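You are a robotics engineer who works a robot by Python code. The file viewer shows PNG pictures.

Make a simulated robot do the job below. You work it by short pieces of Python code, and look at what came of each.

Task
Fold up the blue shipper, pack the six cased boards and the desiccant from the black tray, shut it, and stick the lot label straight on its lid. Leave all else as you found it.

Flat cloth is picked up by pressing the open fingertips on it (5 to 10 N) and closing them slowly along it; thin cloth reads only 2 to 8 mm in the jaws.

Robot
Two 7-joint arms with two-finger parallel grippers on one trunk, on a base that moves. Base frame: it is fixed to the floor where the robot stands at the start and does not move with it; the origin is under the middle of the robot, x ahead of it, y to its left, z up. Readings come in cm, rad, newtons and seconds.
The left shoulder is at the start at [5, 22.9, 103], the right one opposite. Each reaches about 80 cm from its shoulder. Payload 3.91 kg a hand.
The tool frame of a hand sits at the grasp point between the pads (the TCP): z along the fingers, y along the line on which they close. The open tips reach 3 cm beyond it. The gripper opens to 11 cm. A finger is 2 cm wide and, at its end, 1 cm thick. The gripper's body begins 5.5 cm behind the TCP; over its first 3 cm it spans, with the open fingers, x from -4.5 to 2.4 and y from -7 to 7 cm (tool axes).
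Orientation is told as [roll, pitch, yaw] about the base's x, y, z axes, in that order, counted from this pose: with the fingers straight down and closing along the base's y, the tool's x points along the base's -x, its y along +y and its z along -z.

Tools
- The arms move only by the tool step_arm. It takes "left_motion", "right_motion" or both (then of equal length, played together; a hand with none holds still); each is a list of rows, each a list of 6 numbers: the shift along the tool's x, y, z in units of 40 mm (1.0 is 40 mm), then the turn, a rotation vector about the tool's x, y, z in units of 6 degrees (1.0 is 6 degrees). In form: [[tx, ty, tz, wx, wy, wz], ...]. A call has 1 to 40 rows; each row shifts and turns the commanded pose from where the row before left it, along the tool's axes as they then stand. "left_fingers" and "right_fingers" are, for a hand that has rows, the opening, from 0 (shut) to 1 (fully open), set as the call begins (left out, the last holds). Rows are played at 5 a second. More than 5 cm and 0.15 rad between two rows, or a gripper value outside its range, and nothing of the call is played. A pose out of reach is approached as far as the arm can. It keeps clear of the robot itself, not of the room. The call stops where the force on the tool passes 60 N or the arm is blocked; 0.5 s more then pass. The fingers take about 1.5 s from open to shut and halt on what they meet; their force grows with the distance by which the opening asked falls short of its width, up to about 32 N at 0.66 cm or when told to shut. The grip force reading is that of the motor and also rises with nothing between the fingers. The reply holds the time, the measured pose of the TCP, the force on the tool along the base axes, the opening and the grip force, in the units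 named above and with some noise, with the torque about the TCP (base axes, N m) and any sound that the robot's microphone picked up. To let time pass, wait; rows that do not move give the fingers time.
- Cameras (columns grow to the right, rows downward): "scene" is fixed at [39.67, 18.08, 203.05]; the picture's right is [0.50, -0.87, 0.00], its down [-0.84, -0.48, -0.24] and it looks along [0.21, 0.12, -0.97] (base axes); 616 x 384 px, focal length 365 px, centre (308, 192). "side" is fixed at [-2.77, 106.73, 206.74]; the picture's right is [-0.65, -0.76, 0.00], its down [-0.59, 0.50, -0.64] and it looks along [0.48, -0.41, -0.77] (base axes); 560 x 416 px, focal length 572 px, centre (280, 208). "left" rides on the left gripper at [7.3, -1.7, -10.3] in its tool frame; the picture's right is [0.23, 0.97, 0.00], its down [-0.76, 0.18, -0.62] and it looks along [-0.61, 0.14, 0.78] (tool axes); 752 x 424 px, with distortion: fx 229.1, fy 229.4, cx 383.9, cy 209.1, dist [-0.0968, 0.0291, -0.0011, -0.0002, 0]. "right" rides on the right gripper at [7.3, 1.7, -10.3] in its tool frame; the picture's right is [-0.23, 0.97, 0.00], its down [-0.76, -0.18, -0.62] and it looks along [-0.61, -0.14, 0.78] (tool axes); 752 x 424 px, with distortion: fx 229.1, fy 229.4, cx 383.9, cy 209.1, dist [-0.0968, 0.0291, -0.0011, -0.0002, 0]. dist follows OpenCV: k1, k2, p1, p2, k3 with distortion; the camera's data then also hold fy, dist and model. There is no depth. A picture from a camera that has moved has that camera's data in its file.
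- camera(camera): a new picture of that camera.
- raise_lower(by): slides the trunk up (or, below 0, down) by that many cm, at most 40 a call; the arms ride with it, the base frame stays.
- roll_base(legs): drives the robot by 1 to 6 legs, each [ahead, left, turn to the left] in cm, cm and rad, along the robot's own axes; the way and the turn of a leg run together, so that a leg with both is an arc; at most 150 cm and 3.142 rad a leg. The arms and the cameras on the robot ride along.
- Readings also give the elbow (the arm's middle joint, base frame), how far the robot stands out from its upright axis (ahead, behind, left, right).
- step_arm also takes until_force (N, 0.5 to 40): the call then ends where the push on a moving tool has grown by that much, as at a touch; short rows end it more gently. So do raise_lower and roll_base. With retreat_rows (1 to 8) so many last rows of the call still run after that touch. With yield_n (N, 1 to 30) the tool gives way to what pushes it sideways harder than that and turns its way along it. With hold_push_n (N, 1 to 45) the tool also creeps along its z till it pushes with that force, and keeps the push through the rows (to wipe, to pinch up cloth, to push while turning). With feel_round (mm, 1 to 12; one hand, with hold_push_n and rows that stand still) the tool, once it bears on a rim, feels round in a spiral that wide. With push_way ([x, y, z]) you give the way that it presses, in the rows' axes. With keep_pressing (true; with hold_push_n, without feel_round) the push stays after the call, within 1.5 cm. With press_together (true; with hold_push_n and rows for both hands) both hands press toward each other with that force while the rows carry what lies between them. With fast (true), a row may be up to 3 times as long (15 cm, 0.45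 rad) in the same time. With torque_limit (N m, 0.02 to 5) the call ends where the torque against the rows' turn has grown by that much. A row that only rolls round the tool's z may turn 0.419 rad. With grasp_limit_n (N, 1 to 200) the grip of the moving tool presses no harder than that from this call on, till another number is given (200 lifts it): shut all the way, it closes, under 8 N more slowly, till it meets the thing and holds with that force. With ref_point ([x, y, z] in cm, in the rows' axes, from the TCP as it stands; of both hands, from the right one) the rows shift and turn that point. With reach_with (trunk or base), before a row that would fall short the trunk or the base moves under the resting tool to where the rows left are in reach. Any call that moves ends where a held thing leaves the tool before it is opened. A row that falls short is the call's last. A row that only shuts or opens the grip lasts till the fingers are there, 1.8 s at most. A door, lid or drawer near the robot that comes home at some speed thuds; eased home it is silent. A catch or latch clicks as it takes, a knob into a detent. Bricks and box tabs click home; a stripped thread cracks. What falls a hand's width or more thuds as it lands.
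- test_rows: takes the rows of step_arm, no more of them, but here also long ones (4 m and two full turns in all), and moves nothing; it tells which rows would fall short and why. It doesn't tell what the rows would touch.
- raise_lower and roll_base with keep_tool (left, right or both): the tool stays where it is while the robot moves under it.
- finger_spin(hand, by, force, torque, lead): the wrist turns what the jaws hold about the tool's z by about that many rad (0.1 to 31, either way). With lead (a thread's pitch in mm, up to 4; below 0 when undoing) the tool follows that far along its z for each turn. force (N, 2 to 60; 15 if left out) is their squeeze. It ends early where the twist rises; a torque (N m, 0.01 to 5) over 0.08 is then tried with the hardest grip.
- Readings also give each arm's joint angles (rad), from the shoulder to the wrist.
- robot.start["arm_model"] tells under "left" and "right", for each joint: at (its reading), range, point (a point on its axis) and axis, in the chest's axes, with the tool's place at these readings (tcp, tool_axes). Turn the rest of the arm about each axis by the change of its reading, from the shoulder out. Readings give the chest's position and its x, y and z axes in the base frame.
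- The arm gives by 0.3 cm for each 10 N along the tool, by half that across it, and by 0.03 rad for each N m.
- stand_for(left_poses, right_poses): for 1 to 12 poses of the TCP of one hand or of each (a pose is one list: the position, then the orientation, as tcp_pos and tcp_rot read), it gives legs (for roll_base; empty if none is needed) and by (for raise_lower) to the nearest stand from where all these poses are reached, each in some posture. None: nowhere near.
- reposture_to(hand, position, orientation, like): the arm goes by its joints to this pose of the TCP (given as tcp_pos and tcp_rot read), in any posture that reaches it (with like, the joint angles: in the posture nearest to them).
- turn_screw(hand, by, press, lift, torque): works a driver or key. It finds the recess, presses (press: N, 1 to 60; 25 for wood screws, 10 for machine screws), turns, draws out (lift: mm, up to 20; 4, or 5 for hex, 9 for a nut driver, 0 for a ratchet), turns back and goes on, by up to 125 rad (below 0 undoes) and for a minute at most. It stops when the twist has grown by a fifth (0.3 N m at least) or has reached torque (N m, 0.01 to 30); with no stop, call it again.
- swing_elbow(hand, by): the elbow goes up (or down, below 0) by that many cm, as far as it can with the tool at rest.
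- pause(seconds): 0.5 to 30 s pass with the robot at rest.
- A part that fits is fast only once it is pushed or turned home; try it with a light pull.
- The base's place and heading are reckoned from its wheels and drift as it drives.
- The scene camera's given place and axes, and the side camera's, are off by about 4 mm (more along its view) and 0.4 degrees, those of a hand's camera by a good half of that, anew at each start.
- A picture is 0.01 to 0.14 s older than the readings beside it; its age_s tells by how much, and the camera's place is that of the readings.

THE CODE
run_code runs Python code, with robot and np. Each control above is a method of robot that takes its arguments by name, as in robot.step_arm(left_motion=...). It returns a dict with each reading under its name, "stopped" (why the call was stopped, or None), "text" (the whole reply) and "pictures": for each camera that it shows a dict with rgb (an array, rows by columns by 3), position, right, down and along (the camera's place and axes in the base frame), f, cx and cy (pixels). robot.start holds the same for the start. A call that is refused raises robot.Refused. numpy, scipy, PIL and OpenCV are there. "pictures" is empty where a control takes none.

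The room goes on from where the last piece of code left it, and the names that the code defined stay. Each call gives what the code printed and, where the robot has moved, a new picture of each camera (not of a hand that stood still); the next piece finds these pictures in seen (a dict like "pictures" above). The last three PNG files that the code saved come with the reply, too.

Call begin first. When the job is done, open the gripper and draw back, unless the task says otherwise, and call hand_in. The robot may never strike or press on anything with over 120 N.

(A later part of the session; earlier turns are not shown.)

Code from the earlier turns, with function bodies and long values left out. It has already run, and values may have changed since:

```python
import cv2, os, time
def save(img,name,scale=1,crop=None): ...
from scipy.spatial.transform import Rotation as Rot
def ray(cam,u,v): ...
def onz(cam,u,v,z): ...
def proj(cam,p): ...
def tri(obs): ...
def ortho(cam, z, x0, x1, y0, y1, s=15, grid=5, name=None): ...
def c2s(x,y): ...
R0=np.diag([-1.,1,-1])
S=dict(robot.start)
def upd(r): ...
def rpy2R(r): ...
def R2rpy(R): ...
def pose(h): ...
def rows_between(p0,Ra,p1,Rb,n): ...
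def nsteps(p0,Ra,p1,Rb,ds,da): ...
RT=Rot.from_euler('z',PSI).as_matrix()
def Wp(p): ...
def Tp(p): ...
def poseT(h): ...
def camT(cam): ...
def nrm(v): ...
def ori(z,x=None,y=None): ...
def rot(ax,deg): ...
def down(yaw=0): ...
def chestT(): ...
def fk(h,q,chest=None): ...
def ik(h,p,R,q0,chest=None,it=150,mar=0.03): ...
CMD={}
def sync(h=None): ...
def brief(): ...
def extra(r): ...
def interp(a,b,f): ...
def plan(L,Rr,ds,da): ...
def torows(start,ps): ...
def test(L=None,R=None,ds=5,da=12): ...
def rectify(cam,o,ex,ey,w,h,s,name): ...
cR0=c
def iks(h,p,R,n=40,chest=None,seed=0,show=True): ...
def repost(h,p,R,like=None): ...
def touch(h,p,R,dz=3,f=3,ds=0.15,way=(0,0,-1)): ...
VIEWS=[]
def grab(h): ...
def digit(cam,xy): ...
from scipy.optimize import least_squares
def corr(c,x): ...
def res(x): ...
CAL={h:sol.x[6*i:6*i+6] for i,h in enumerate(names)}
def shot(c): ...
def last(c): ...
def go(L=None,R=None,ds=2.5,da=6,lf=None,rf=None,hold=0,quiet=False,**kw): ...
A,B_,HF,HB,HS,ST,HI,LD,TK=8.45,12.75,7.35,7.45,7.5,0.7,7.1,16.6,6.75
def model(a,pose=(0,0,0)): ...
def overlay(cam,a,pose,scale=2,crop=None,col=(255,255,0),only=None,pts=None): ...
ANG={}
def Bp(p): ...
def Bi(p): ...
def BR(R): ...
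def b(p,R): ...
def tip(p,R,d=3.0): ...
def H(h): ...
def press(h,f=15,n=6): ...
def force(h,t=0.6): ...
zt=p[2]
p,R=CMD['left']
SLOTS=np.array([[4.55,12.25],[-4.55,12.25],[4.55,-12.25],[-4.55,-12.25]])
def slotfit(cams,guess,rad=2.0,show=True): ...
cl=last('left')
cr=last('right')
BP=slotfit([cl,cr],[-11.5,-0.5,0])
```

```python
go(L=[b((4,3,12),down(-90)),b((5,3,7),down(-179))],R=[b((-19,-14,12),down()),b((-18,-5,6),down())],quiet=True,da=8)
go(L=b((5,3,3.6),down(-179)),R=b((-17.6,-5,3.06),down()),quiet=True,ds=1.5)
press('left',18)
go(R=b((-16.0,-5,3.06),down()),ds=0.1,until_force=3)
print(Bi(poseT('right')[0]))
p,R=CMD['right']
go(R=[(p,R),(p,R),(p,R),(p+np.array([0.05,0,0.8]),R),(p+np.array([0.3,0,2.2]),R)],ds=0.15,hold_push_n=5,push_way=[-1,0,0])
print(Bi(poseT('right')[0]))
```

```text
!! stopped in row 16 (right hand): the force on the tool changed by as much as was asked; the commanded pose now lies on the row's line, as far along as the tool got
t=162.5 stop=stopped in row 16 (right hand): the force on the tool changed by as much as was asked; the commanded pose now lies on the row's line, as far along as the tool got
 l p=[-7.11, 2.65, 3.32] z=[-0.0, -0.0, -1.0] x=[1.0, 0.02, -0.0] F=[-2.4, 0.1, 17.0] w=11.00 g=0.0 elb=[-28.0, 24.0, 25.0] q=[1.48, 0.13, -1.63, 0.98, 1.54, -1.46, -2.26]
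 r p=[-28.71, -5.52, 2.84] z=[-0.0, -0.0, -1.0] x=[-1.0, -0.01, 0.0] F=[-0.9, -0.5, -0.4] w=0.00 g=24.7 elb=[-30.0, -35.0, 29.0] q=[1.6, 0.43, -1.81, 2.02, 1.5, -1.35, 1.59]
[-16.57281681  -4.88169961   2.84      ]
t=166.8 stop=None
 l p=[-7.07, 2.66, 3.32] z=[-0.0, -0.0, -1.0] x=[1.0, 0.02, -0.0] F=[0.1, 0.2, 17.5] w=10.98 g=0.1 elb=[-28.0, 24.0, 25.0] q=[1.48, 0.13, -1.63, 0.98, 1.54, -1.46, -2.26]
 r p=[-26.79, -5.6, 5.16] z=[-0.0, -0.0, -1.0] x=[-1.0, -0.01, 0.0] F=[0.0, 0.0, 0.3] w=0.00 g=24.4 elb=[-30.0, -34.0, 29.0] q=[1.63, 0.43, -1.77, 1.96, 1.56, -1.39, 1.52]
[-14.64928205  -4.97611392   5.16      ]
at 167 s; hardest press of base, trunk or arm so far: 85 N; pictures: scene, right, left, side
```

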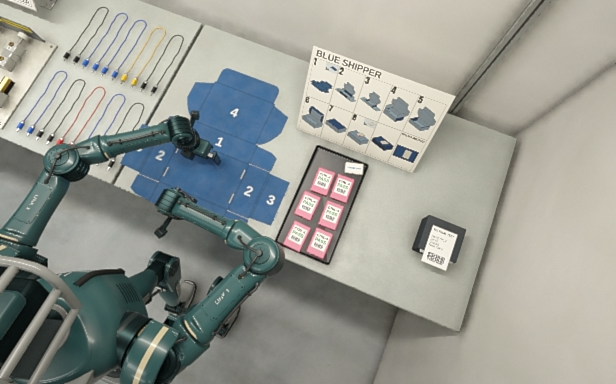

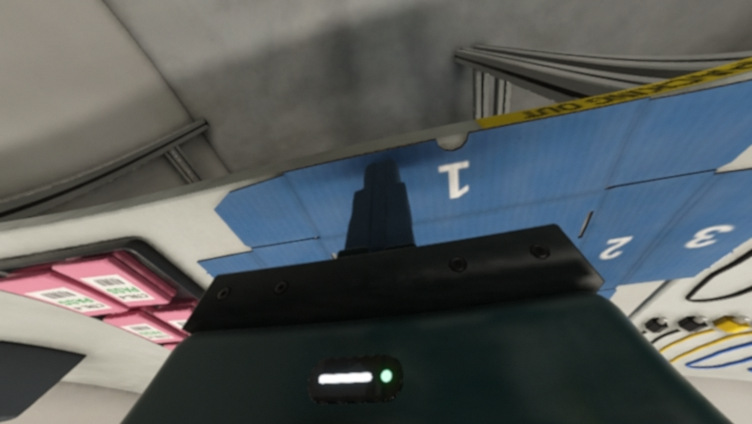

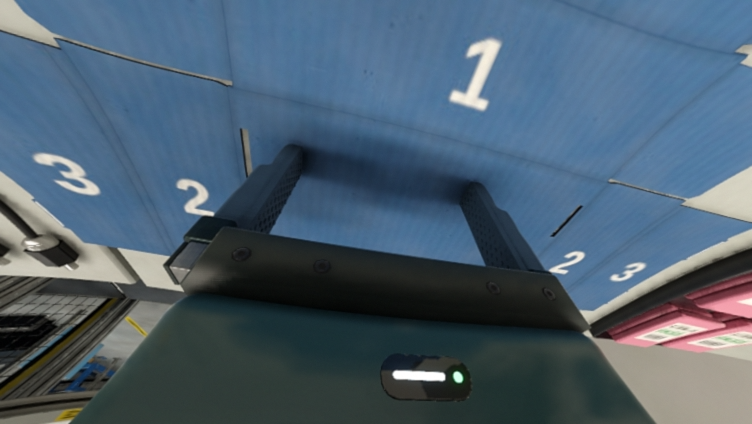

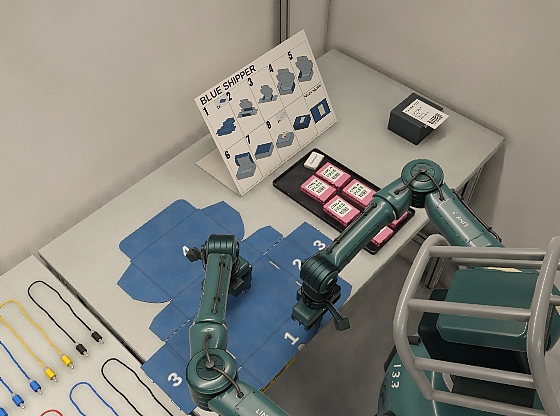

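```python
def goto(h,pr,tol=0.08,**kw):
    r=go(**{H(h):pr},quiet=True,**kw)
    tgt=pr if isinstance(pr,tuple) else pr[-1]
    if r['stopped'] or r['short']: return r
    for i in range(2):
        upd(robot.pause(seconds=0.5)); p,R=poseT(h)
        if np.linalg.norm(p-tgt[0])<tol*1.5 and Rot.from_matrix(R.T@tgt[1]).magnitude()<0.008: break
        sync(h); r=go(**{H(h):tgt},quiet=True)
    return r
def rep(h,t=0.5):
    F=force(h,t); p,R=poseT(h); print('  tip',np.round(Bi(p+3*R[:,2]),2),'F',np.round(F,1)); return F
goto('right',[b((-17.8,-5,5),down()),b((-17.6,-5,3.05),down())])
rep('right')
go(R=b((-16.0,-5,3.05),down()),ds=0.1,until_force=3,quiet=True)
p,R=CMD['right']; rep('right')
go(R=(p+np.array([0.15,0,0]),R),quiet=True); rep('right')
ims=[]
for z in (0.15,0.3,0.6,0.9,1.3,1.8):
    go(R=(p+np.array([0.15+7.35-np.sqrt(7.35**2-z*z),0,z]),R),quiet=True,ds=0.15); rep('right')
    ims.append(shot('right')['rgb'][110:230,200:560])
save(np.vstack([np.hstack(ims[i:i+2]) for i in (0,2,4)]),'a.png',2)
```

```text
tip [-17.64  -5.06   0.05] F [-0.  -0.1  0.3]
  !! stopped in row 12 (right hand): the force on the tool changed by as much as was asked; the commanded pose now lies on the row's line, as far along as the tool got
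  tip [-16.5   -5.05  -0.11] F [-0.4 -0.9  0.6]
  tip [-16.43  -5.02  -0.04] F [-2.9  0.3 -0.4]
  tip [-1.645e+01 -4.860e+00  1.000e-02] F [-0.7  0.4 -0.4]
  tip [-16.51  -4.97   0.17] F [-1.3  0.4  0.5]
  tip [-16.36  -4.96   0.59] F [-0.3 -0.1 -0.2]
  tip [-16.34  -4.94   0.95] F [-0.8  0.4  0.1]
  tip [-16.26  -5.01   1.34] F [-0.  -0.4 -0.5]
  tip [-16.15  -4.94   1.8 ] F [-0.7 -0.6 -0.8]
at 182 s; hardest press of base, trunk or arm so far: 85 N; pictures: scene, right, side, a.png
```

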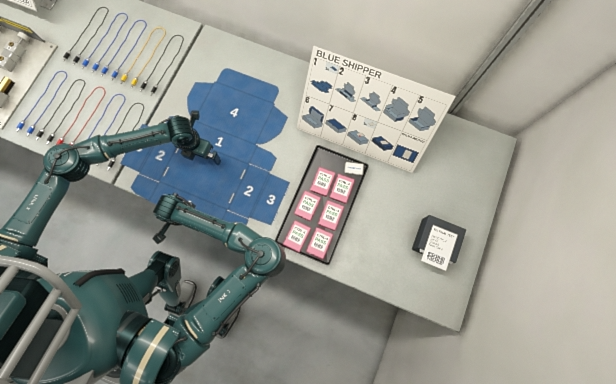

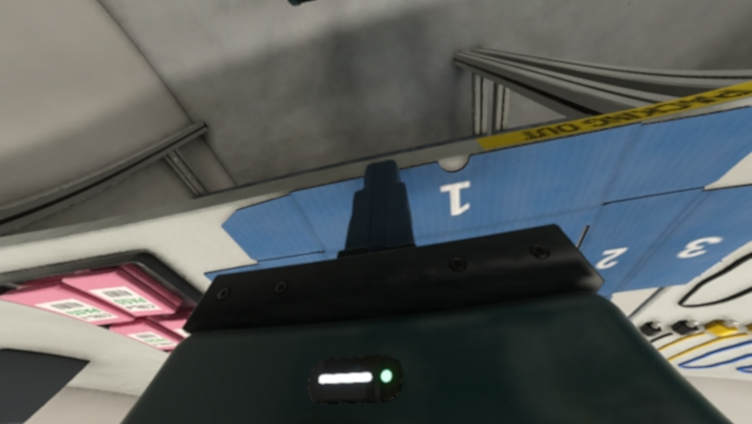

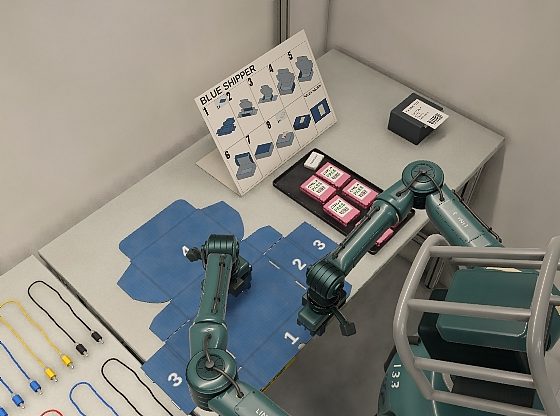

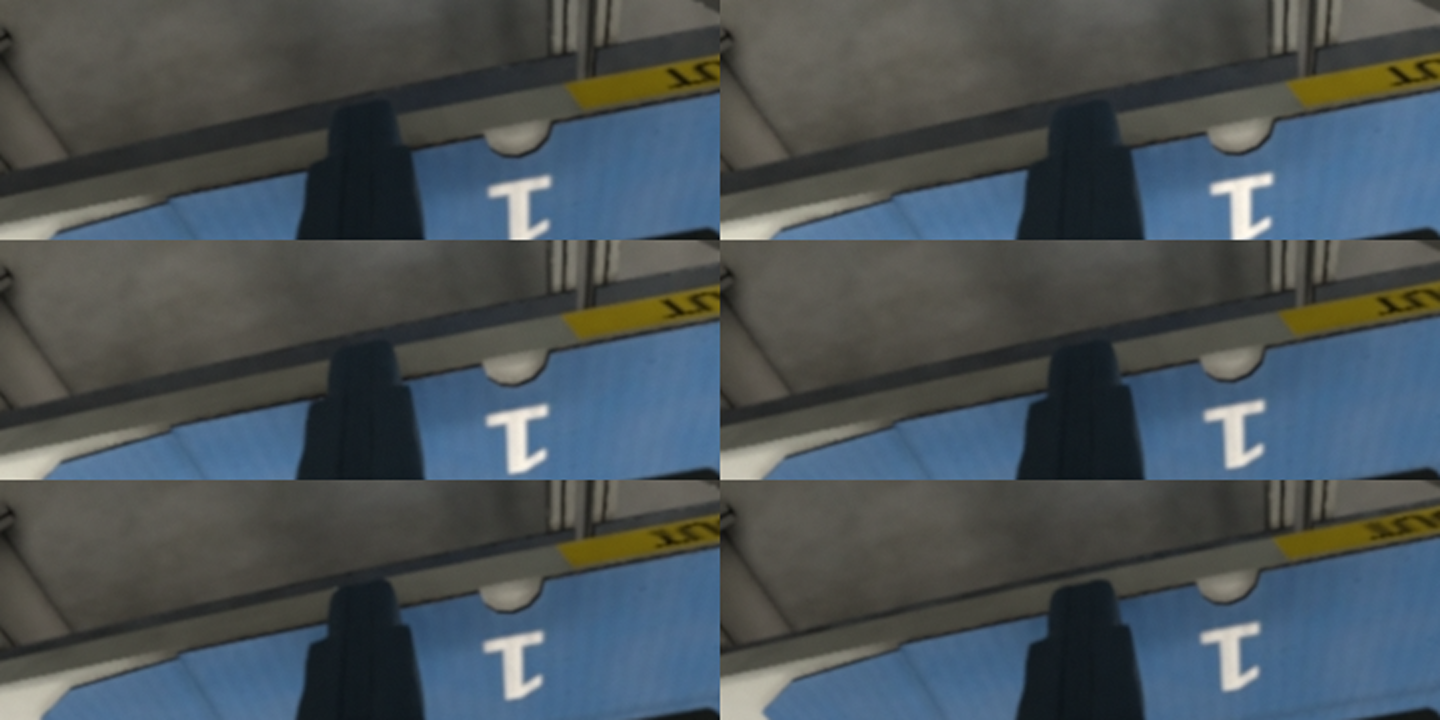

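```python
def tilt(t,yaw=0): return rot('z',yaw)@rot('y',-t)@R0     # fingers point forward-down by t degrees
def corner(p,R,off=(-1,0,3)): return b(np.array(p,float)-R@np.array(off,float),R)
go(R=[b((-22,-5,6),down()),b((-24,-5,6),tilt(45))],quiet=True)
p,R=CMD['left']
go(L=(p+np.array([-3.4,0,0]),R),ds=0.4,hold_push_n=18,keep_pressing=True,quiet=True)
cl=shot('left'); cr=shot('right')
BP=slotfit([cl,cr],[-15.2,-0.5,0.4]) or BP
save(overlay(cr,ANG,BP,2,(0,0,752,290)),'a.png');save(overlay(cl,ANG,BP,2,(0,0,752,290)),'b.png'); brief()
```

```text
!! right hand out of reach, approached as far as the arm can: row 10 (row 10: the arm would meet the robot's body; short by 0.3 cm and 0.105 rad)
slots 2 [-14.97  -0.69   0.98] res 0.0
t=186.7 stop=None
 l p=[-10.05, 2.62, 3.19] z=[0.0, 0.0, -1.0] x=[1.0, 0.02, 0.0] F=[7.4, 0.2, 18.9] w=10.97 g=0.0 elb=[-28.0, 27.0, 25.0] q=[1.49, 0.21, -1.63, 1.2, 1.52, -1.47, -2.12]
 r p=[-35.55, -5.39, 6.14] z=[0.56, 0.01, -0.83] x=[-0.83, -0.01, -0.56] F=[-0.2, -1.2, -0.4] w=0.00 g=24.3 elb=[-28.0, -28.0, 31.0] q=[1.7, 0.19, -1.93, 2.51, 0.94, -1.68, 2.36]
at 187 s; hardest press of base, trunk or arm so far: 85 N; pictures: scene, right, left, side, a.png, b.png
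```

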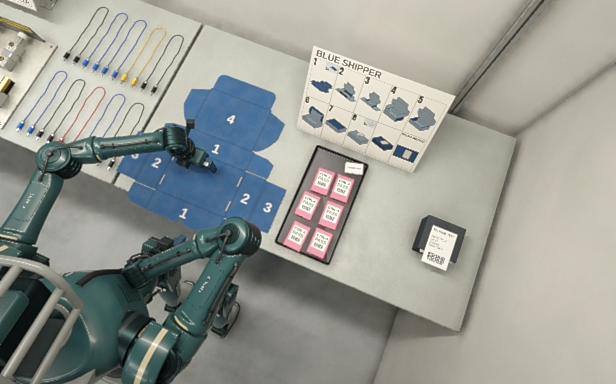

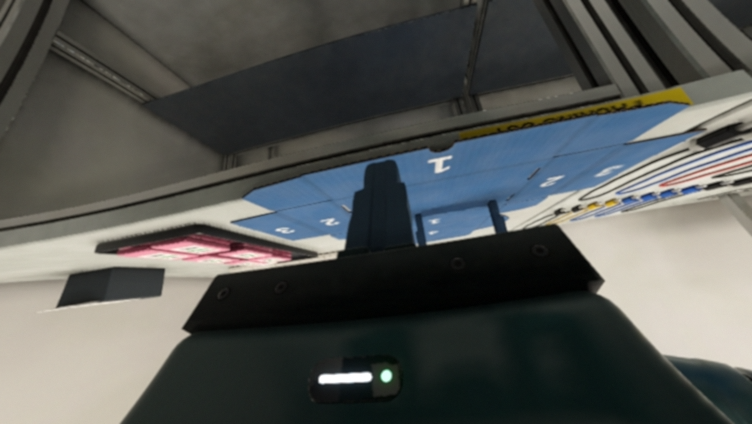

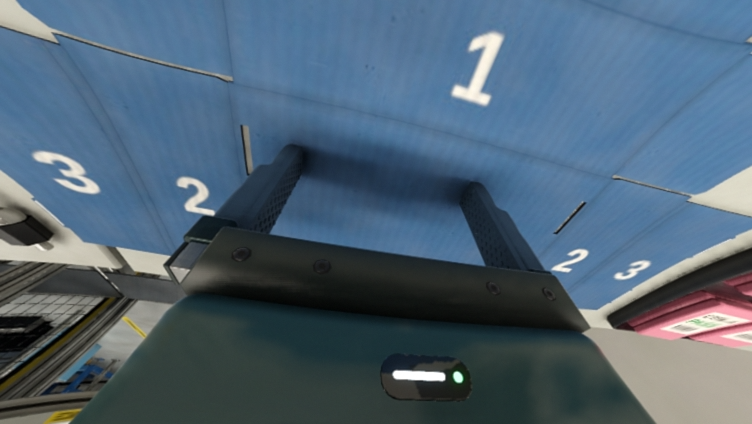

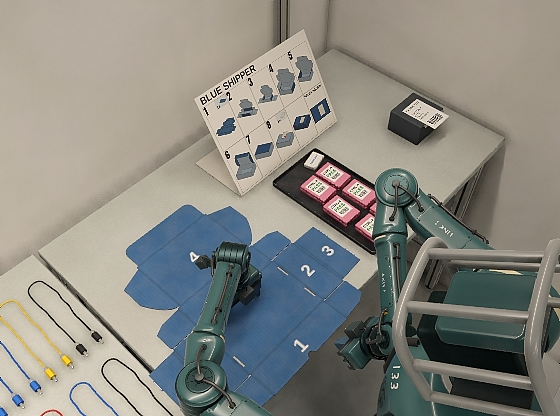

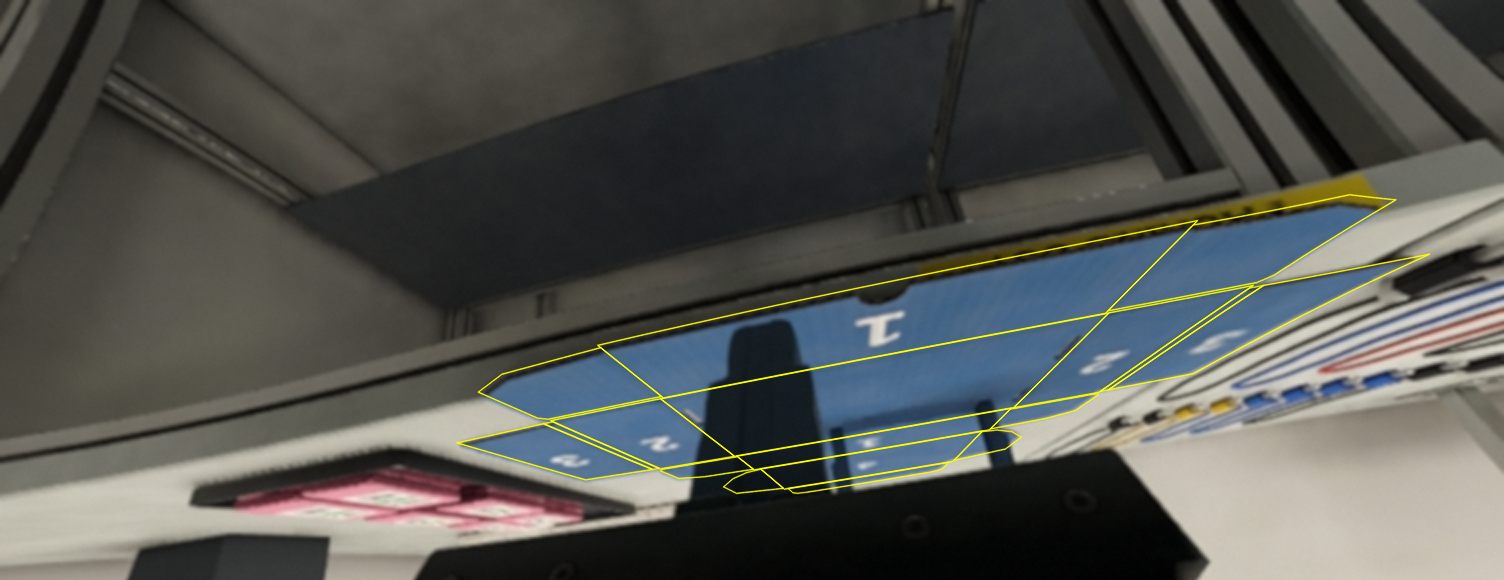

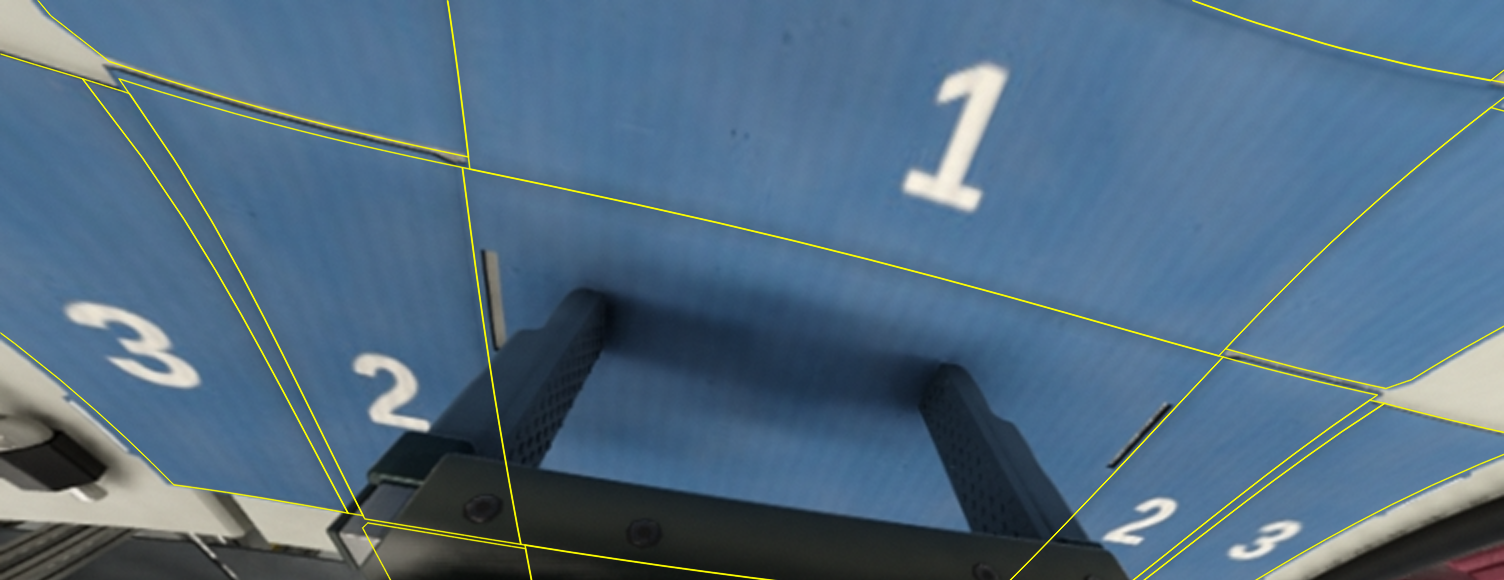

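```python
R35=tilt(32); yy=-5
go(R=[corner((-18,yy,2),R35),corner((-17.5,yy,-3.9),R35),corner((-13.6,yy,-3.9),R35)],ds=1.5,quiet=True)
go(R=[corner((-13.6,yy,2.2),R35)],ds=0.8,quiet=True); rep('right',1)
def arcF(t,r=5.6): 
    t=np.radians(t); return (-A-r*np.cos(t)-0.15*np.sin(t),yy,0.15+r*np.sin(t)-0.15*np.cos(t))
for th in(45,65,90):
    go(R=[corner(arcF(t),R35) for t in np.linspace(th-20,th,4)[1:]],ds=0.8,quiet=True); rep('right',1.5)
go(R=[corner((-17.5,yy,5.7),R35)],ds=0.8,quiet=True)
go(R=[corner((-17.5,-22,12),down(-45))],quiet=True)
robot.pause(seconds=2)
cr=shot('right'); ANG['F']=60
save(overlay(cr,ANG,BP,2,(0,0,752,290)),'a.png')
```

```text
tip [-14.61  -5.14   1.55] F [-3.2 -0.1 -3.6]
  tip [-13.61  -5.16   3.36] F [-2.1 -0.4 -2.5]
  tip [-12.04  -5.16   4.57] F [-4.9 -0.2 -3.4]
  tip [-9.7  -5.21  5.23] F [-4.1 -0.2 -0.3]
  !! right hand out of reach, approached as far as the arm can: row 2 (row 2: joint 4 at its end (1 is at the shoulder); short by 2.0 cm and 0.087 rad)
at 206 s; hardest press of base, trunk or arm so far: 85 N; pictures: scene, right, side, a.png
```

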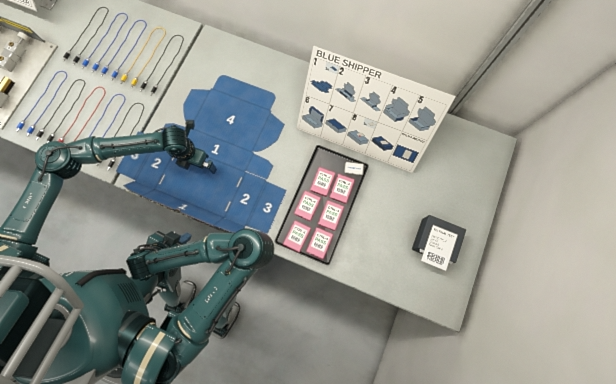

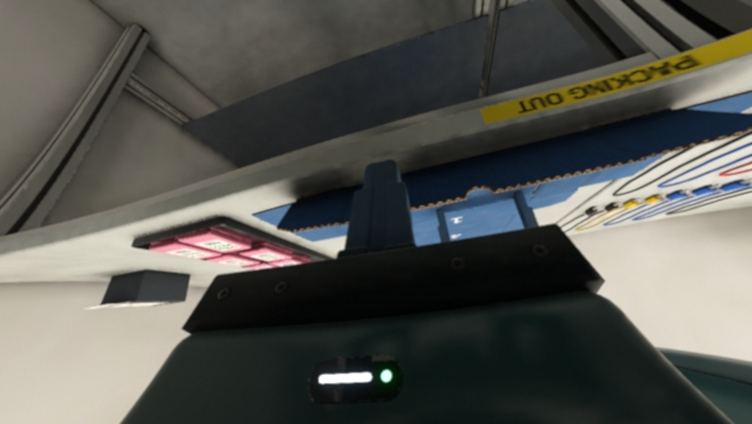

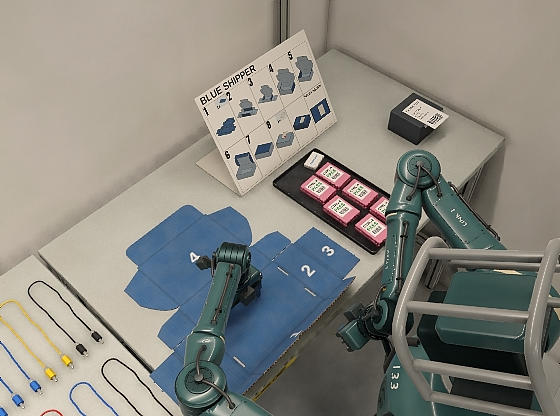

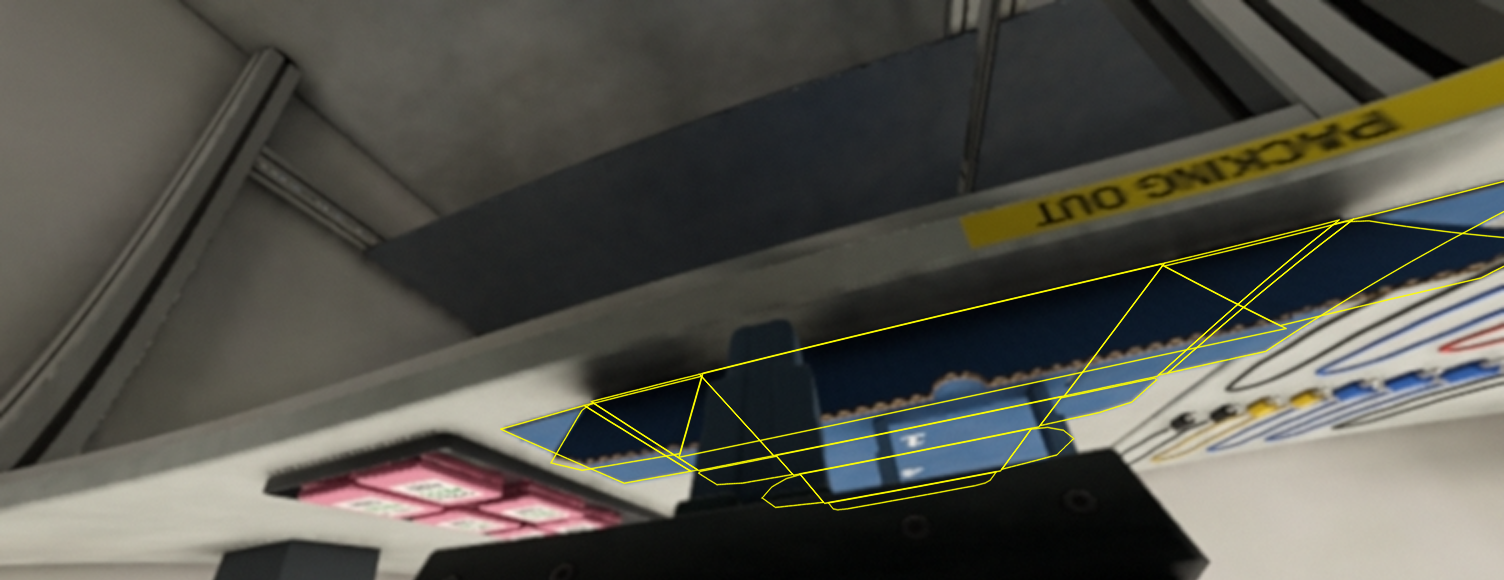

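```python
EDGE={'F':(1,2),'B':(1,2),'lid':(1,2),'T':(3,4),'L':(1,2),'R':(1,2),'Li':(1,2),'Ri':(1,2),'FL':(2,3),'FR':(2,3),'BL':(2,3),'BR':(2,3),'DL':(3,4),'DR':(3,4)}
def fitang(obs,keys,a=None,pose=False,apply=True):
    # obs: (cam,u,v,panel,i) vertex or (cam,u,v,panel,i,j) point on an edge
    global BP
    a=dict(ANG if a is None else a)
    def f(x):
        aa=dict(a); aa.update(zip(keys,x)); P_=model(aa,list(x[len(keys):]) if pose else BP)[0]; out=[]
        for o in obs:
            cam,u,v,n=o[:4]; c,d=ray(cam,u,v); ii=o[4:] or EDGE[n]
            if len(ii)==1: w=P_[n][ii[0]]-c; out+=list(w-d*(w@d))
            else:
                p0,p1=P_[n][ii[0]],P_[n][ii[1]]; out.append((p0-c)@nrm(np.cross(d,p1-p0)))
        if pose: out+=list((x[len(keys):]-np.array(BP))*0.03)
        out+=[(x[i]-a.get(k,0))*1e-3 for i,k in enumerate(keys)]
        return np.array(out)
    s=least_squares(f,np.array([a.get(k,0) for k in keys]+(list(BP) if pose else []),float))
    print('fit',dict(zip(keys,np.round(s.x,1))),np.round(s.x[len(keys):],2),'res',np.round(np.abs(s.fun).max(),2))
    if apply:
        ANG.update(zip(keys,map(float,s.x)))
        if pose: BP=list(s.x[len(keys):])
fitang([(cr,550,177.5,'F'),(cr,430,204,'F')],['F'])
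def Rf(t): return tilt(np.interp(t,[50,90,135],[25,25,30]))
def arcF(t,r=5.9): 
    t=np.radians(t); return (-A-r*np.cos(t)-0.15*np.sin(t),yy,0.15+r*np.sin(t)-0.15*np.cos(t))
go(R=[corner((-15,yy,3.8),Rf(50)),corner(arcF(45),Rf(50))],ds=1.2,quiet=True); rep('right')
for th0,th in((45,70),(70,90),(90,110),(110,125),(125,135)):
    go(R=[corner(arcF(t),Rf(t)) for t in np.linspace(th0,th,4)[1:]],ds=0.8,quiet=True); rep('right',1)
go(R=[corner(arcF(t),Rf(t)) for t in (120,105,90,70)]+[corner((-14,yy,8),Rf(50))],ds=1,quiet=True)
robot.pause(seconds=2)
cr=shot('right'); ANG['F']=90
save(overlay(cr,ANG,BP,2,(0,0,752,290)),'a.png')
```

```text
fit {'F': np.float64(55.7)} [] res 0.02
  tip [-13.62  -5.21   3.69] F [ 0.3  0.1 -1. ]
  tip [-11.74  -5.17   5.16] F [-1.  -0.3 -1.3]
  tip [-9.76 -5.26  5.61] F [-3.   0.4 -0.7]
  tip [-7.73 -5.29  5.47] F [-3.4 -0.6  1.3]
  tip [-6.32 -5.33  4.87] F [-3.3 -2.9  2.5]
  tip [-5.45 -5.35  4.15] F [-2.8 -1.5  3.6]
at 223 s; hardest press of base, trunk or arm so far: 85 N; pictures: scene, right, side, a.png
```

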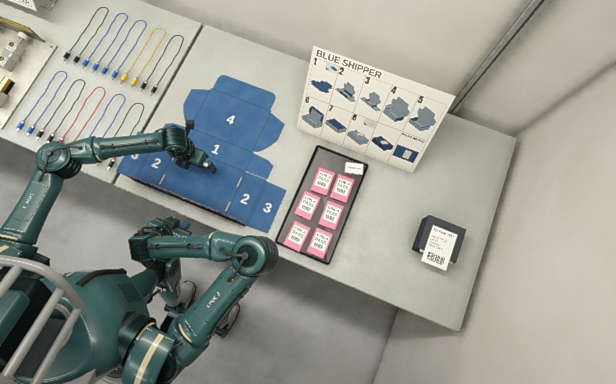

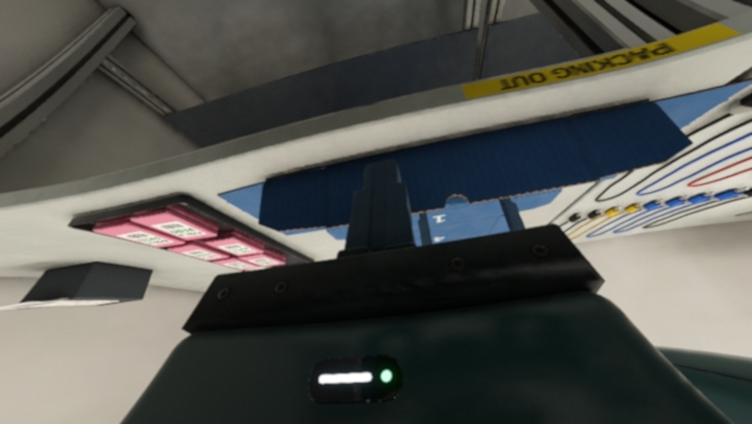

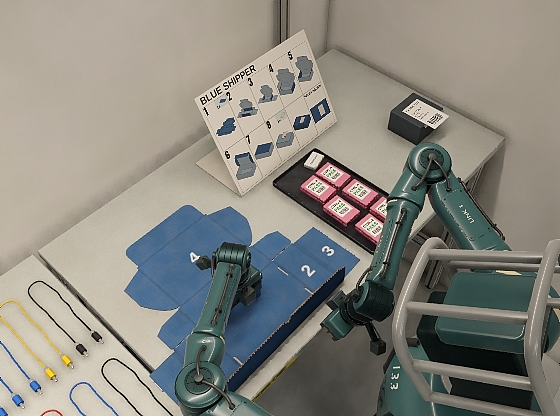

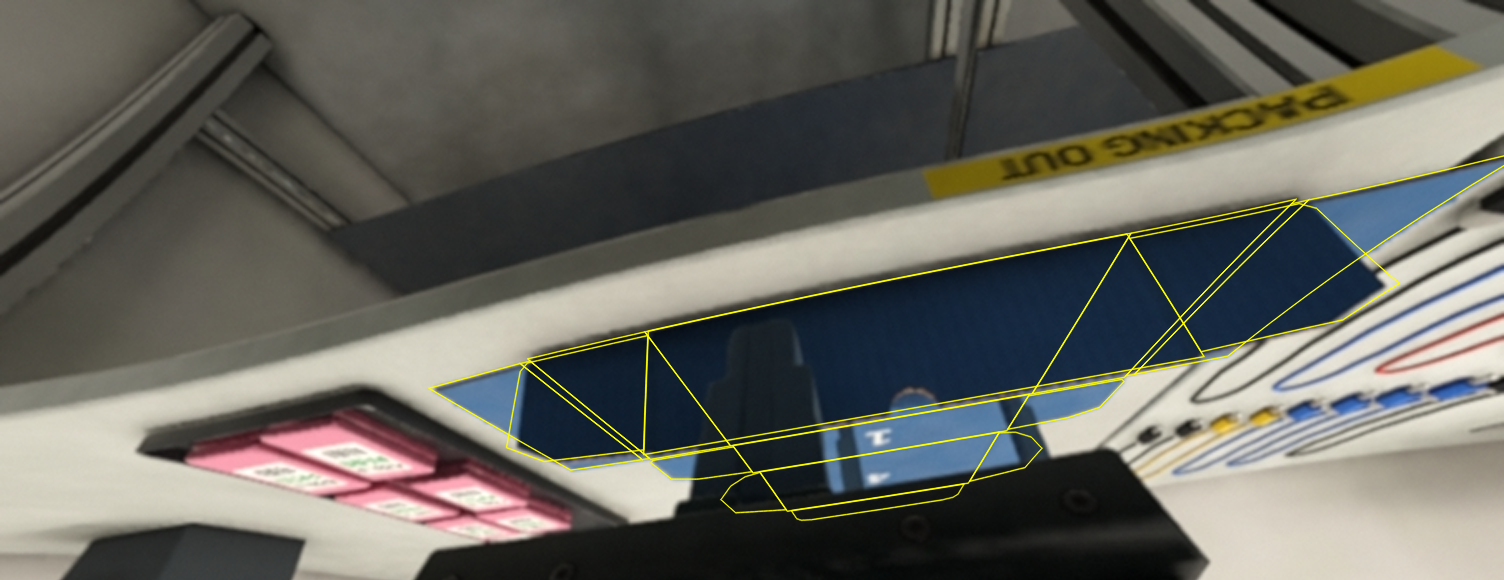

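```python
def boxpts(x,y,z,s=0.7):
    g=[np.linspace(a,c,max(2,int(np.ceil((c-a)/s))+1)) for a,c in(x,y,z)]
    G=np.stack(np.meshgrid(*g,indexing='ij'),-1); m=np.zeros(G.shape[:3],bool)
    m[[0,-1]]=True;m[:,[0,-1]]=True;m[:,:,[0,-1]]=True
    return G[m]
def cylpts(r,z0,z1,s=1.0):
    a=np.linspace(0,2*np.pi,int(2*np.pi*r/s),endpoint=False)
    return np.array([[r*np.cos(t),r*np.sin(t),z] for z in np.arange(z0,z1+.01,s) for t in a])
_sp=np.random.default_rng(0).normal(size=(400,3)); _sp/=np.linalg.norm(_sp,axis=1)[:,None]
def handpts(h,w=0):
    sy=-1 if h=='left' else 1; d={}
    for s,n in((1,'f+'),(-1,'f-')):
        d[n]=np.vstack([boxpts((-1,1),(w/2,w/2+1),(0,3),0.5),boxpts((-1,1),(w/2,w/2+1.4),(-5.5,0))])*[1,s,1]
    d['body']=np.vstack([boxpts((-2.4,2.4),(-6.3,6.3),(-10.6,-5.5)),boxpts((-4.5,-2.4),(-2,2),(-10,-5.7))])
    d['wrist']=np.vstack([cylpts(3.8,-15,-10.6),_sp*5.3+[0,0,-19]])
    d['cam']=np.vstack([boxpts((5.2,10.2),(sy*1.7-2.5,sy*1.7+2.5),(-14,-9)),boxpts((2.4,5.2),(-1,1),(-14,-11))])
    return d
def polydist(pts,pl):
    n=nrm(np.cross(pl[1]-pl[0],pl[-1]-pl[0])); h=(pts-pl[0])@n; q=pts-np.outer(h,n)
    ins=np.ones(len(pts),bool); dmin=np.full(len(pts),1e9); cen=pl.mean(0)
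    for i in range(len(pl)):
        a,c=pl[i],pl[(i+1)%len(pl)]; e=c-a; m=np.cross(n,e); m=m*np.sign(m@(cen-a))
        ins&=((q-a)@m>=0); t=np.clip((pts-a)@e/(e@e),0,1); dmin=np.minimum(dmin,np.linalg.norm(pts-a-np.outer(t,e),axis=1))
    return np.where(ins,np.abs(h),dmin)
ROOM={'tray':((-24.2,13.5),(-51,-31.3),(0,3.2)),'cables':((-24,30),(29.3,80),(0,1.6)),'disp':((-11,4),(-83,-69),(0,10)),'table':((-27.4,40),(-90,200),(-6,0))}
CARD=np.array([[15.2,-23.2,0],[29.6,-23.2,26.8],[29.6,-65.5,26.8],[15.2,-65.5,0]])
def boxdist(pts,bx):
    lo=np.array([a[0] for a in bx]);hi=np.array([a[1] for a in bx]); d=np.maximum(lo-pts,pts-hi)
    return np.linalg.norm(np.maximum(d,0),axis=1)+np.minimum(d.max(1),0)
def clear(h,pr,a=None,w=0,lim=1.0,pose=None,other=None):
    P_=model(ANG if a is None else {**ANG,**a},pose or BP)[0]; out={}
    for n,pts in handpts(h,w).items():
        pts=pts@pr[1].T+pr[0]
        for k,pl in P_.items():
            d=polydist(pts,pl).min()-0.15
            if d<lim: out[n+'/'+k]=round(float(d),1)
        for k,bx in ROOM.items():
            d=boxdist(pts,bx).min()
            if d<lim+0.5 and not(k=='table' and n[0]=='f'): out[n+'/'+k]=round(float(d),1)
        d=polydist(pts,CARD).min()
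        if d<lim+2: out[n+'/card']=round(float(d),1)
        d=pts[:,1].min()+95
        if d<8: out[n+'/wall']=round(float(d),1)
    if other is not None:
        from scipy.spatial import cKDTree
        oh='left' if h=='right' else 'right'
        a_=np.vstack(list(handpts(h,w).values()))@pr[1].T+pr[0]; b_=np.vstack(list(handpts(oh,other[1]).values()))@other[0][1].T+other[0][0]
        d=cKDTree(a_).query(b_)[0].min()
        if d<4: out['hands']=round(float(d),1)
    return out
def show(cams=('left','right'),a=None,sc_=2):
    for n,c in zip('abc',cams):
        cam=shot(c); globals()['c'+c[0] if c in('left','right') else 'c_'+c]=cam
        if c in('left','right'): save(overlay(cam,ANG,BP,2,(0,0,752,290),only=a),n+'.png')
        else:
            u=proj(cam,[BP[0]+5,BP[1],5])[0]; k=(135 if c=='side' else 95); s=4 if c=='side' else 5
            x0=int(max(0,u[0]-k)); y0=int(max(0,u[1]-k)); print(c,'crop origin',x0,y0,'scale',s)
            save(overlay(cam,ANG,BP,s,(x0,y0,x0+2*k,y0+2*k),only=a),n+'.png')
go(R=[b((-16,-14,12),down()),b((-8,-27,14),down(45))],quiet=True)
go(L=[b((5,3,9),down(-179)),b((0,3,14),down(-90))],quiet=True,da=8)
cl=shot('left');cr=shot('right'); BP=slotfit([cl,cr],BP) or BP
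ANG['F']=95; show(('left','right','side'))
```

```text
slots 3 [-14.9   -0.58   1.31] res 0.1
side crop origin 111 155 scale 4
at 230 s; hardest press of base, trunk or arm so far: 85 N; pictures: scene, right, left, side, a.png, b.png, c.png
```

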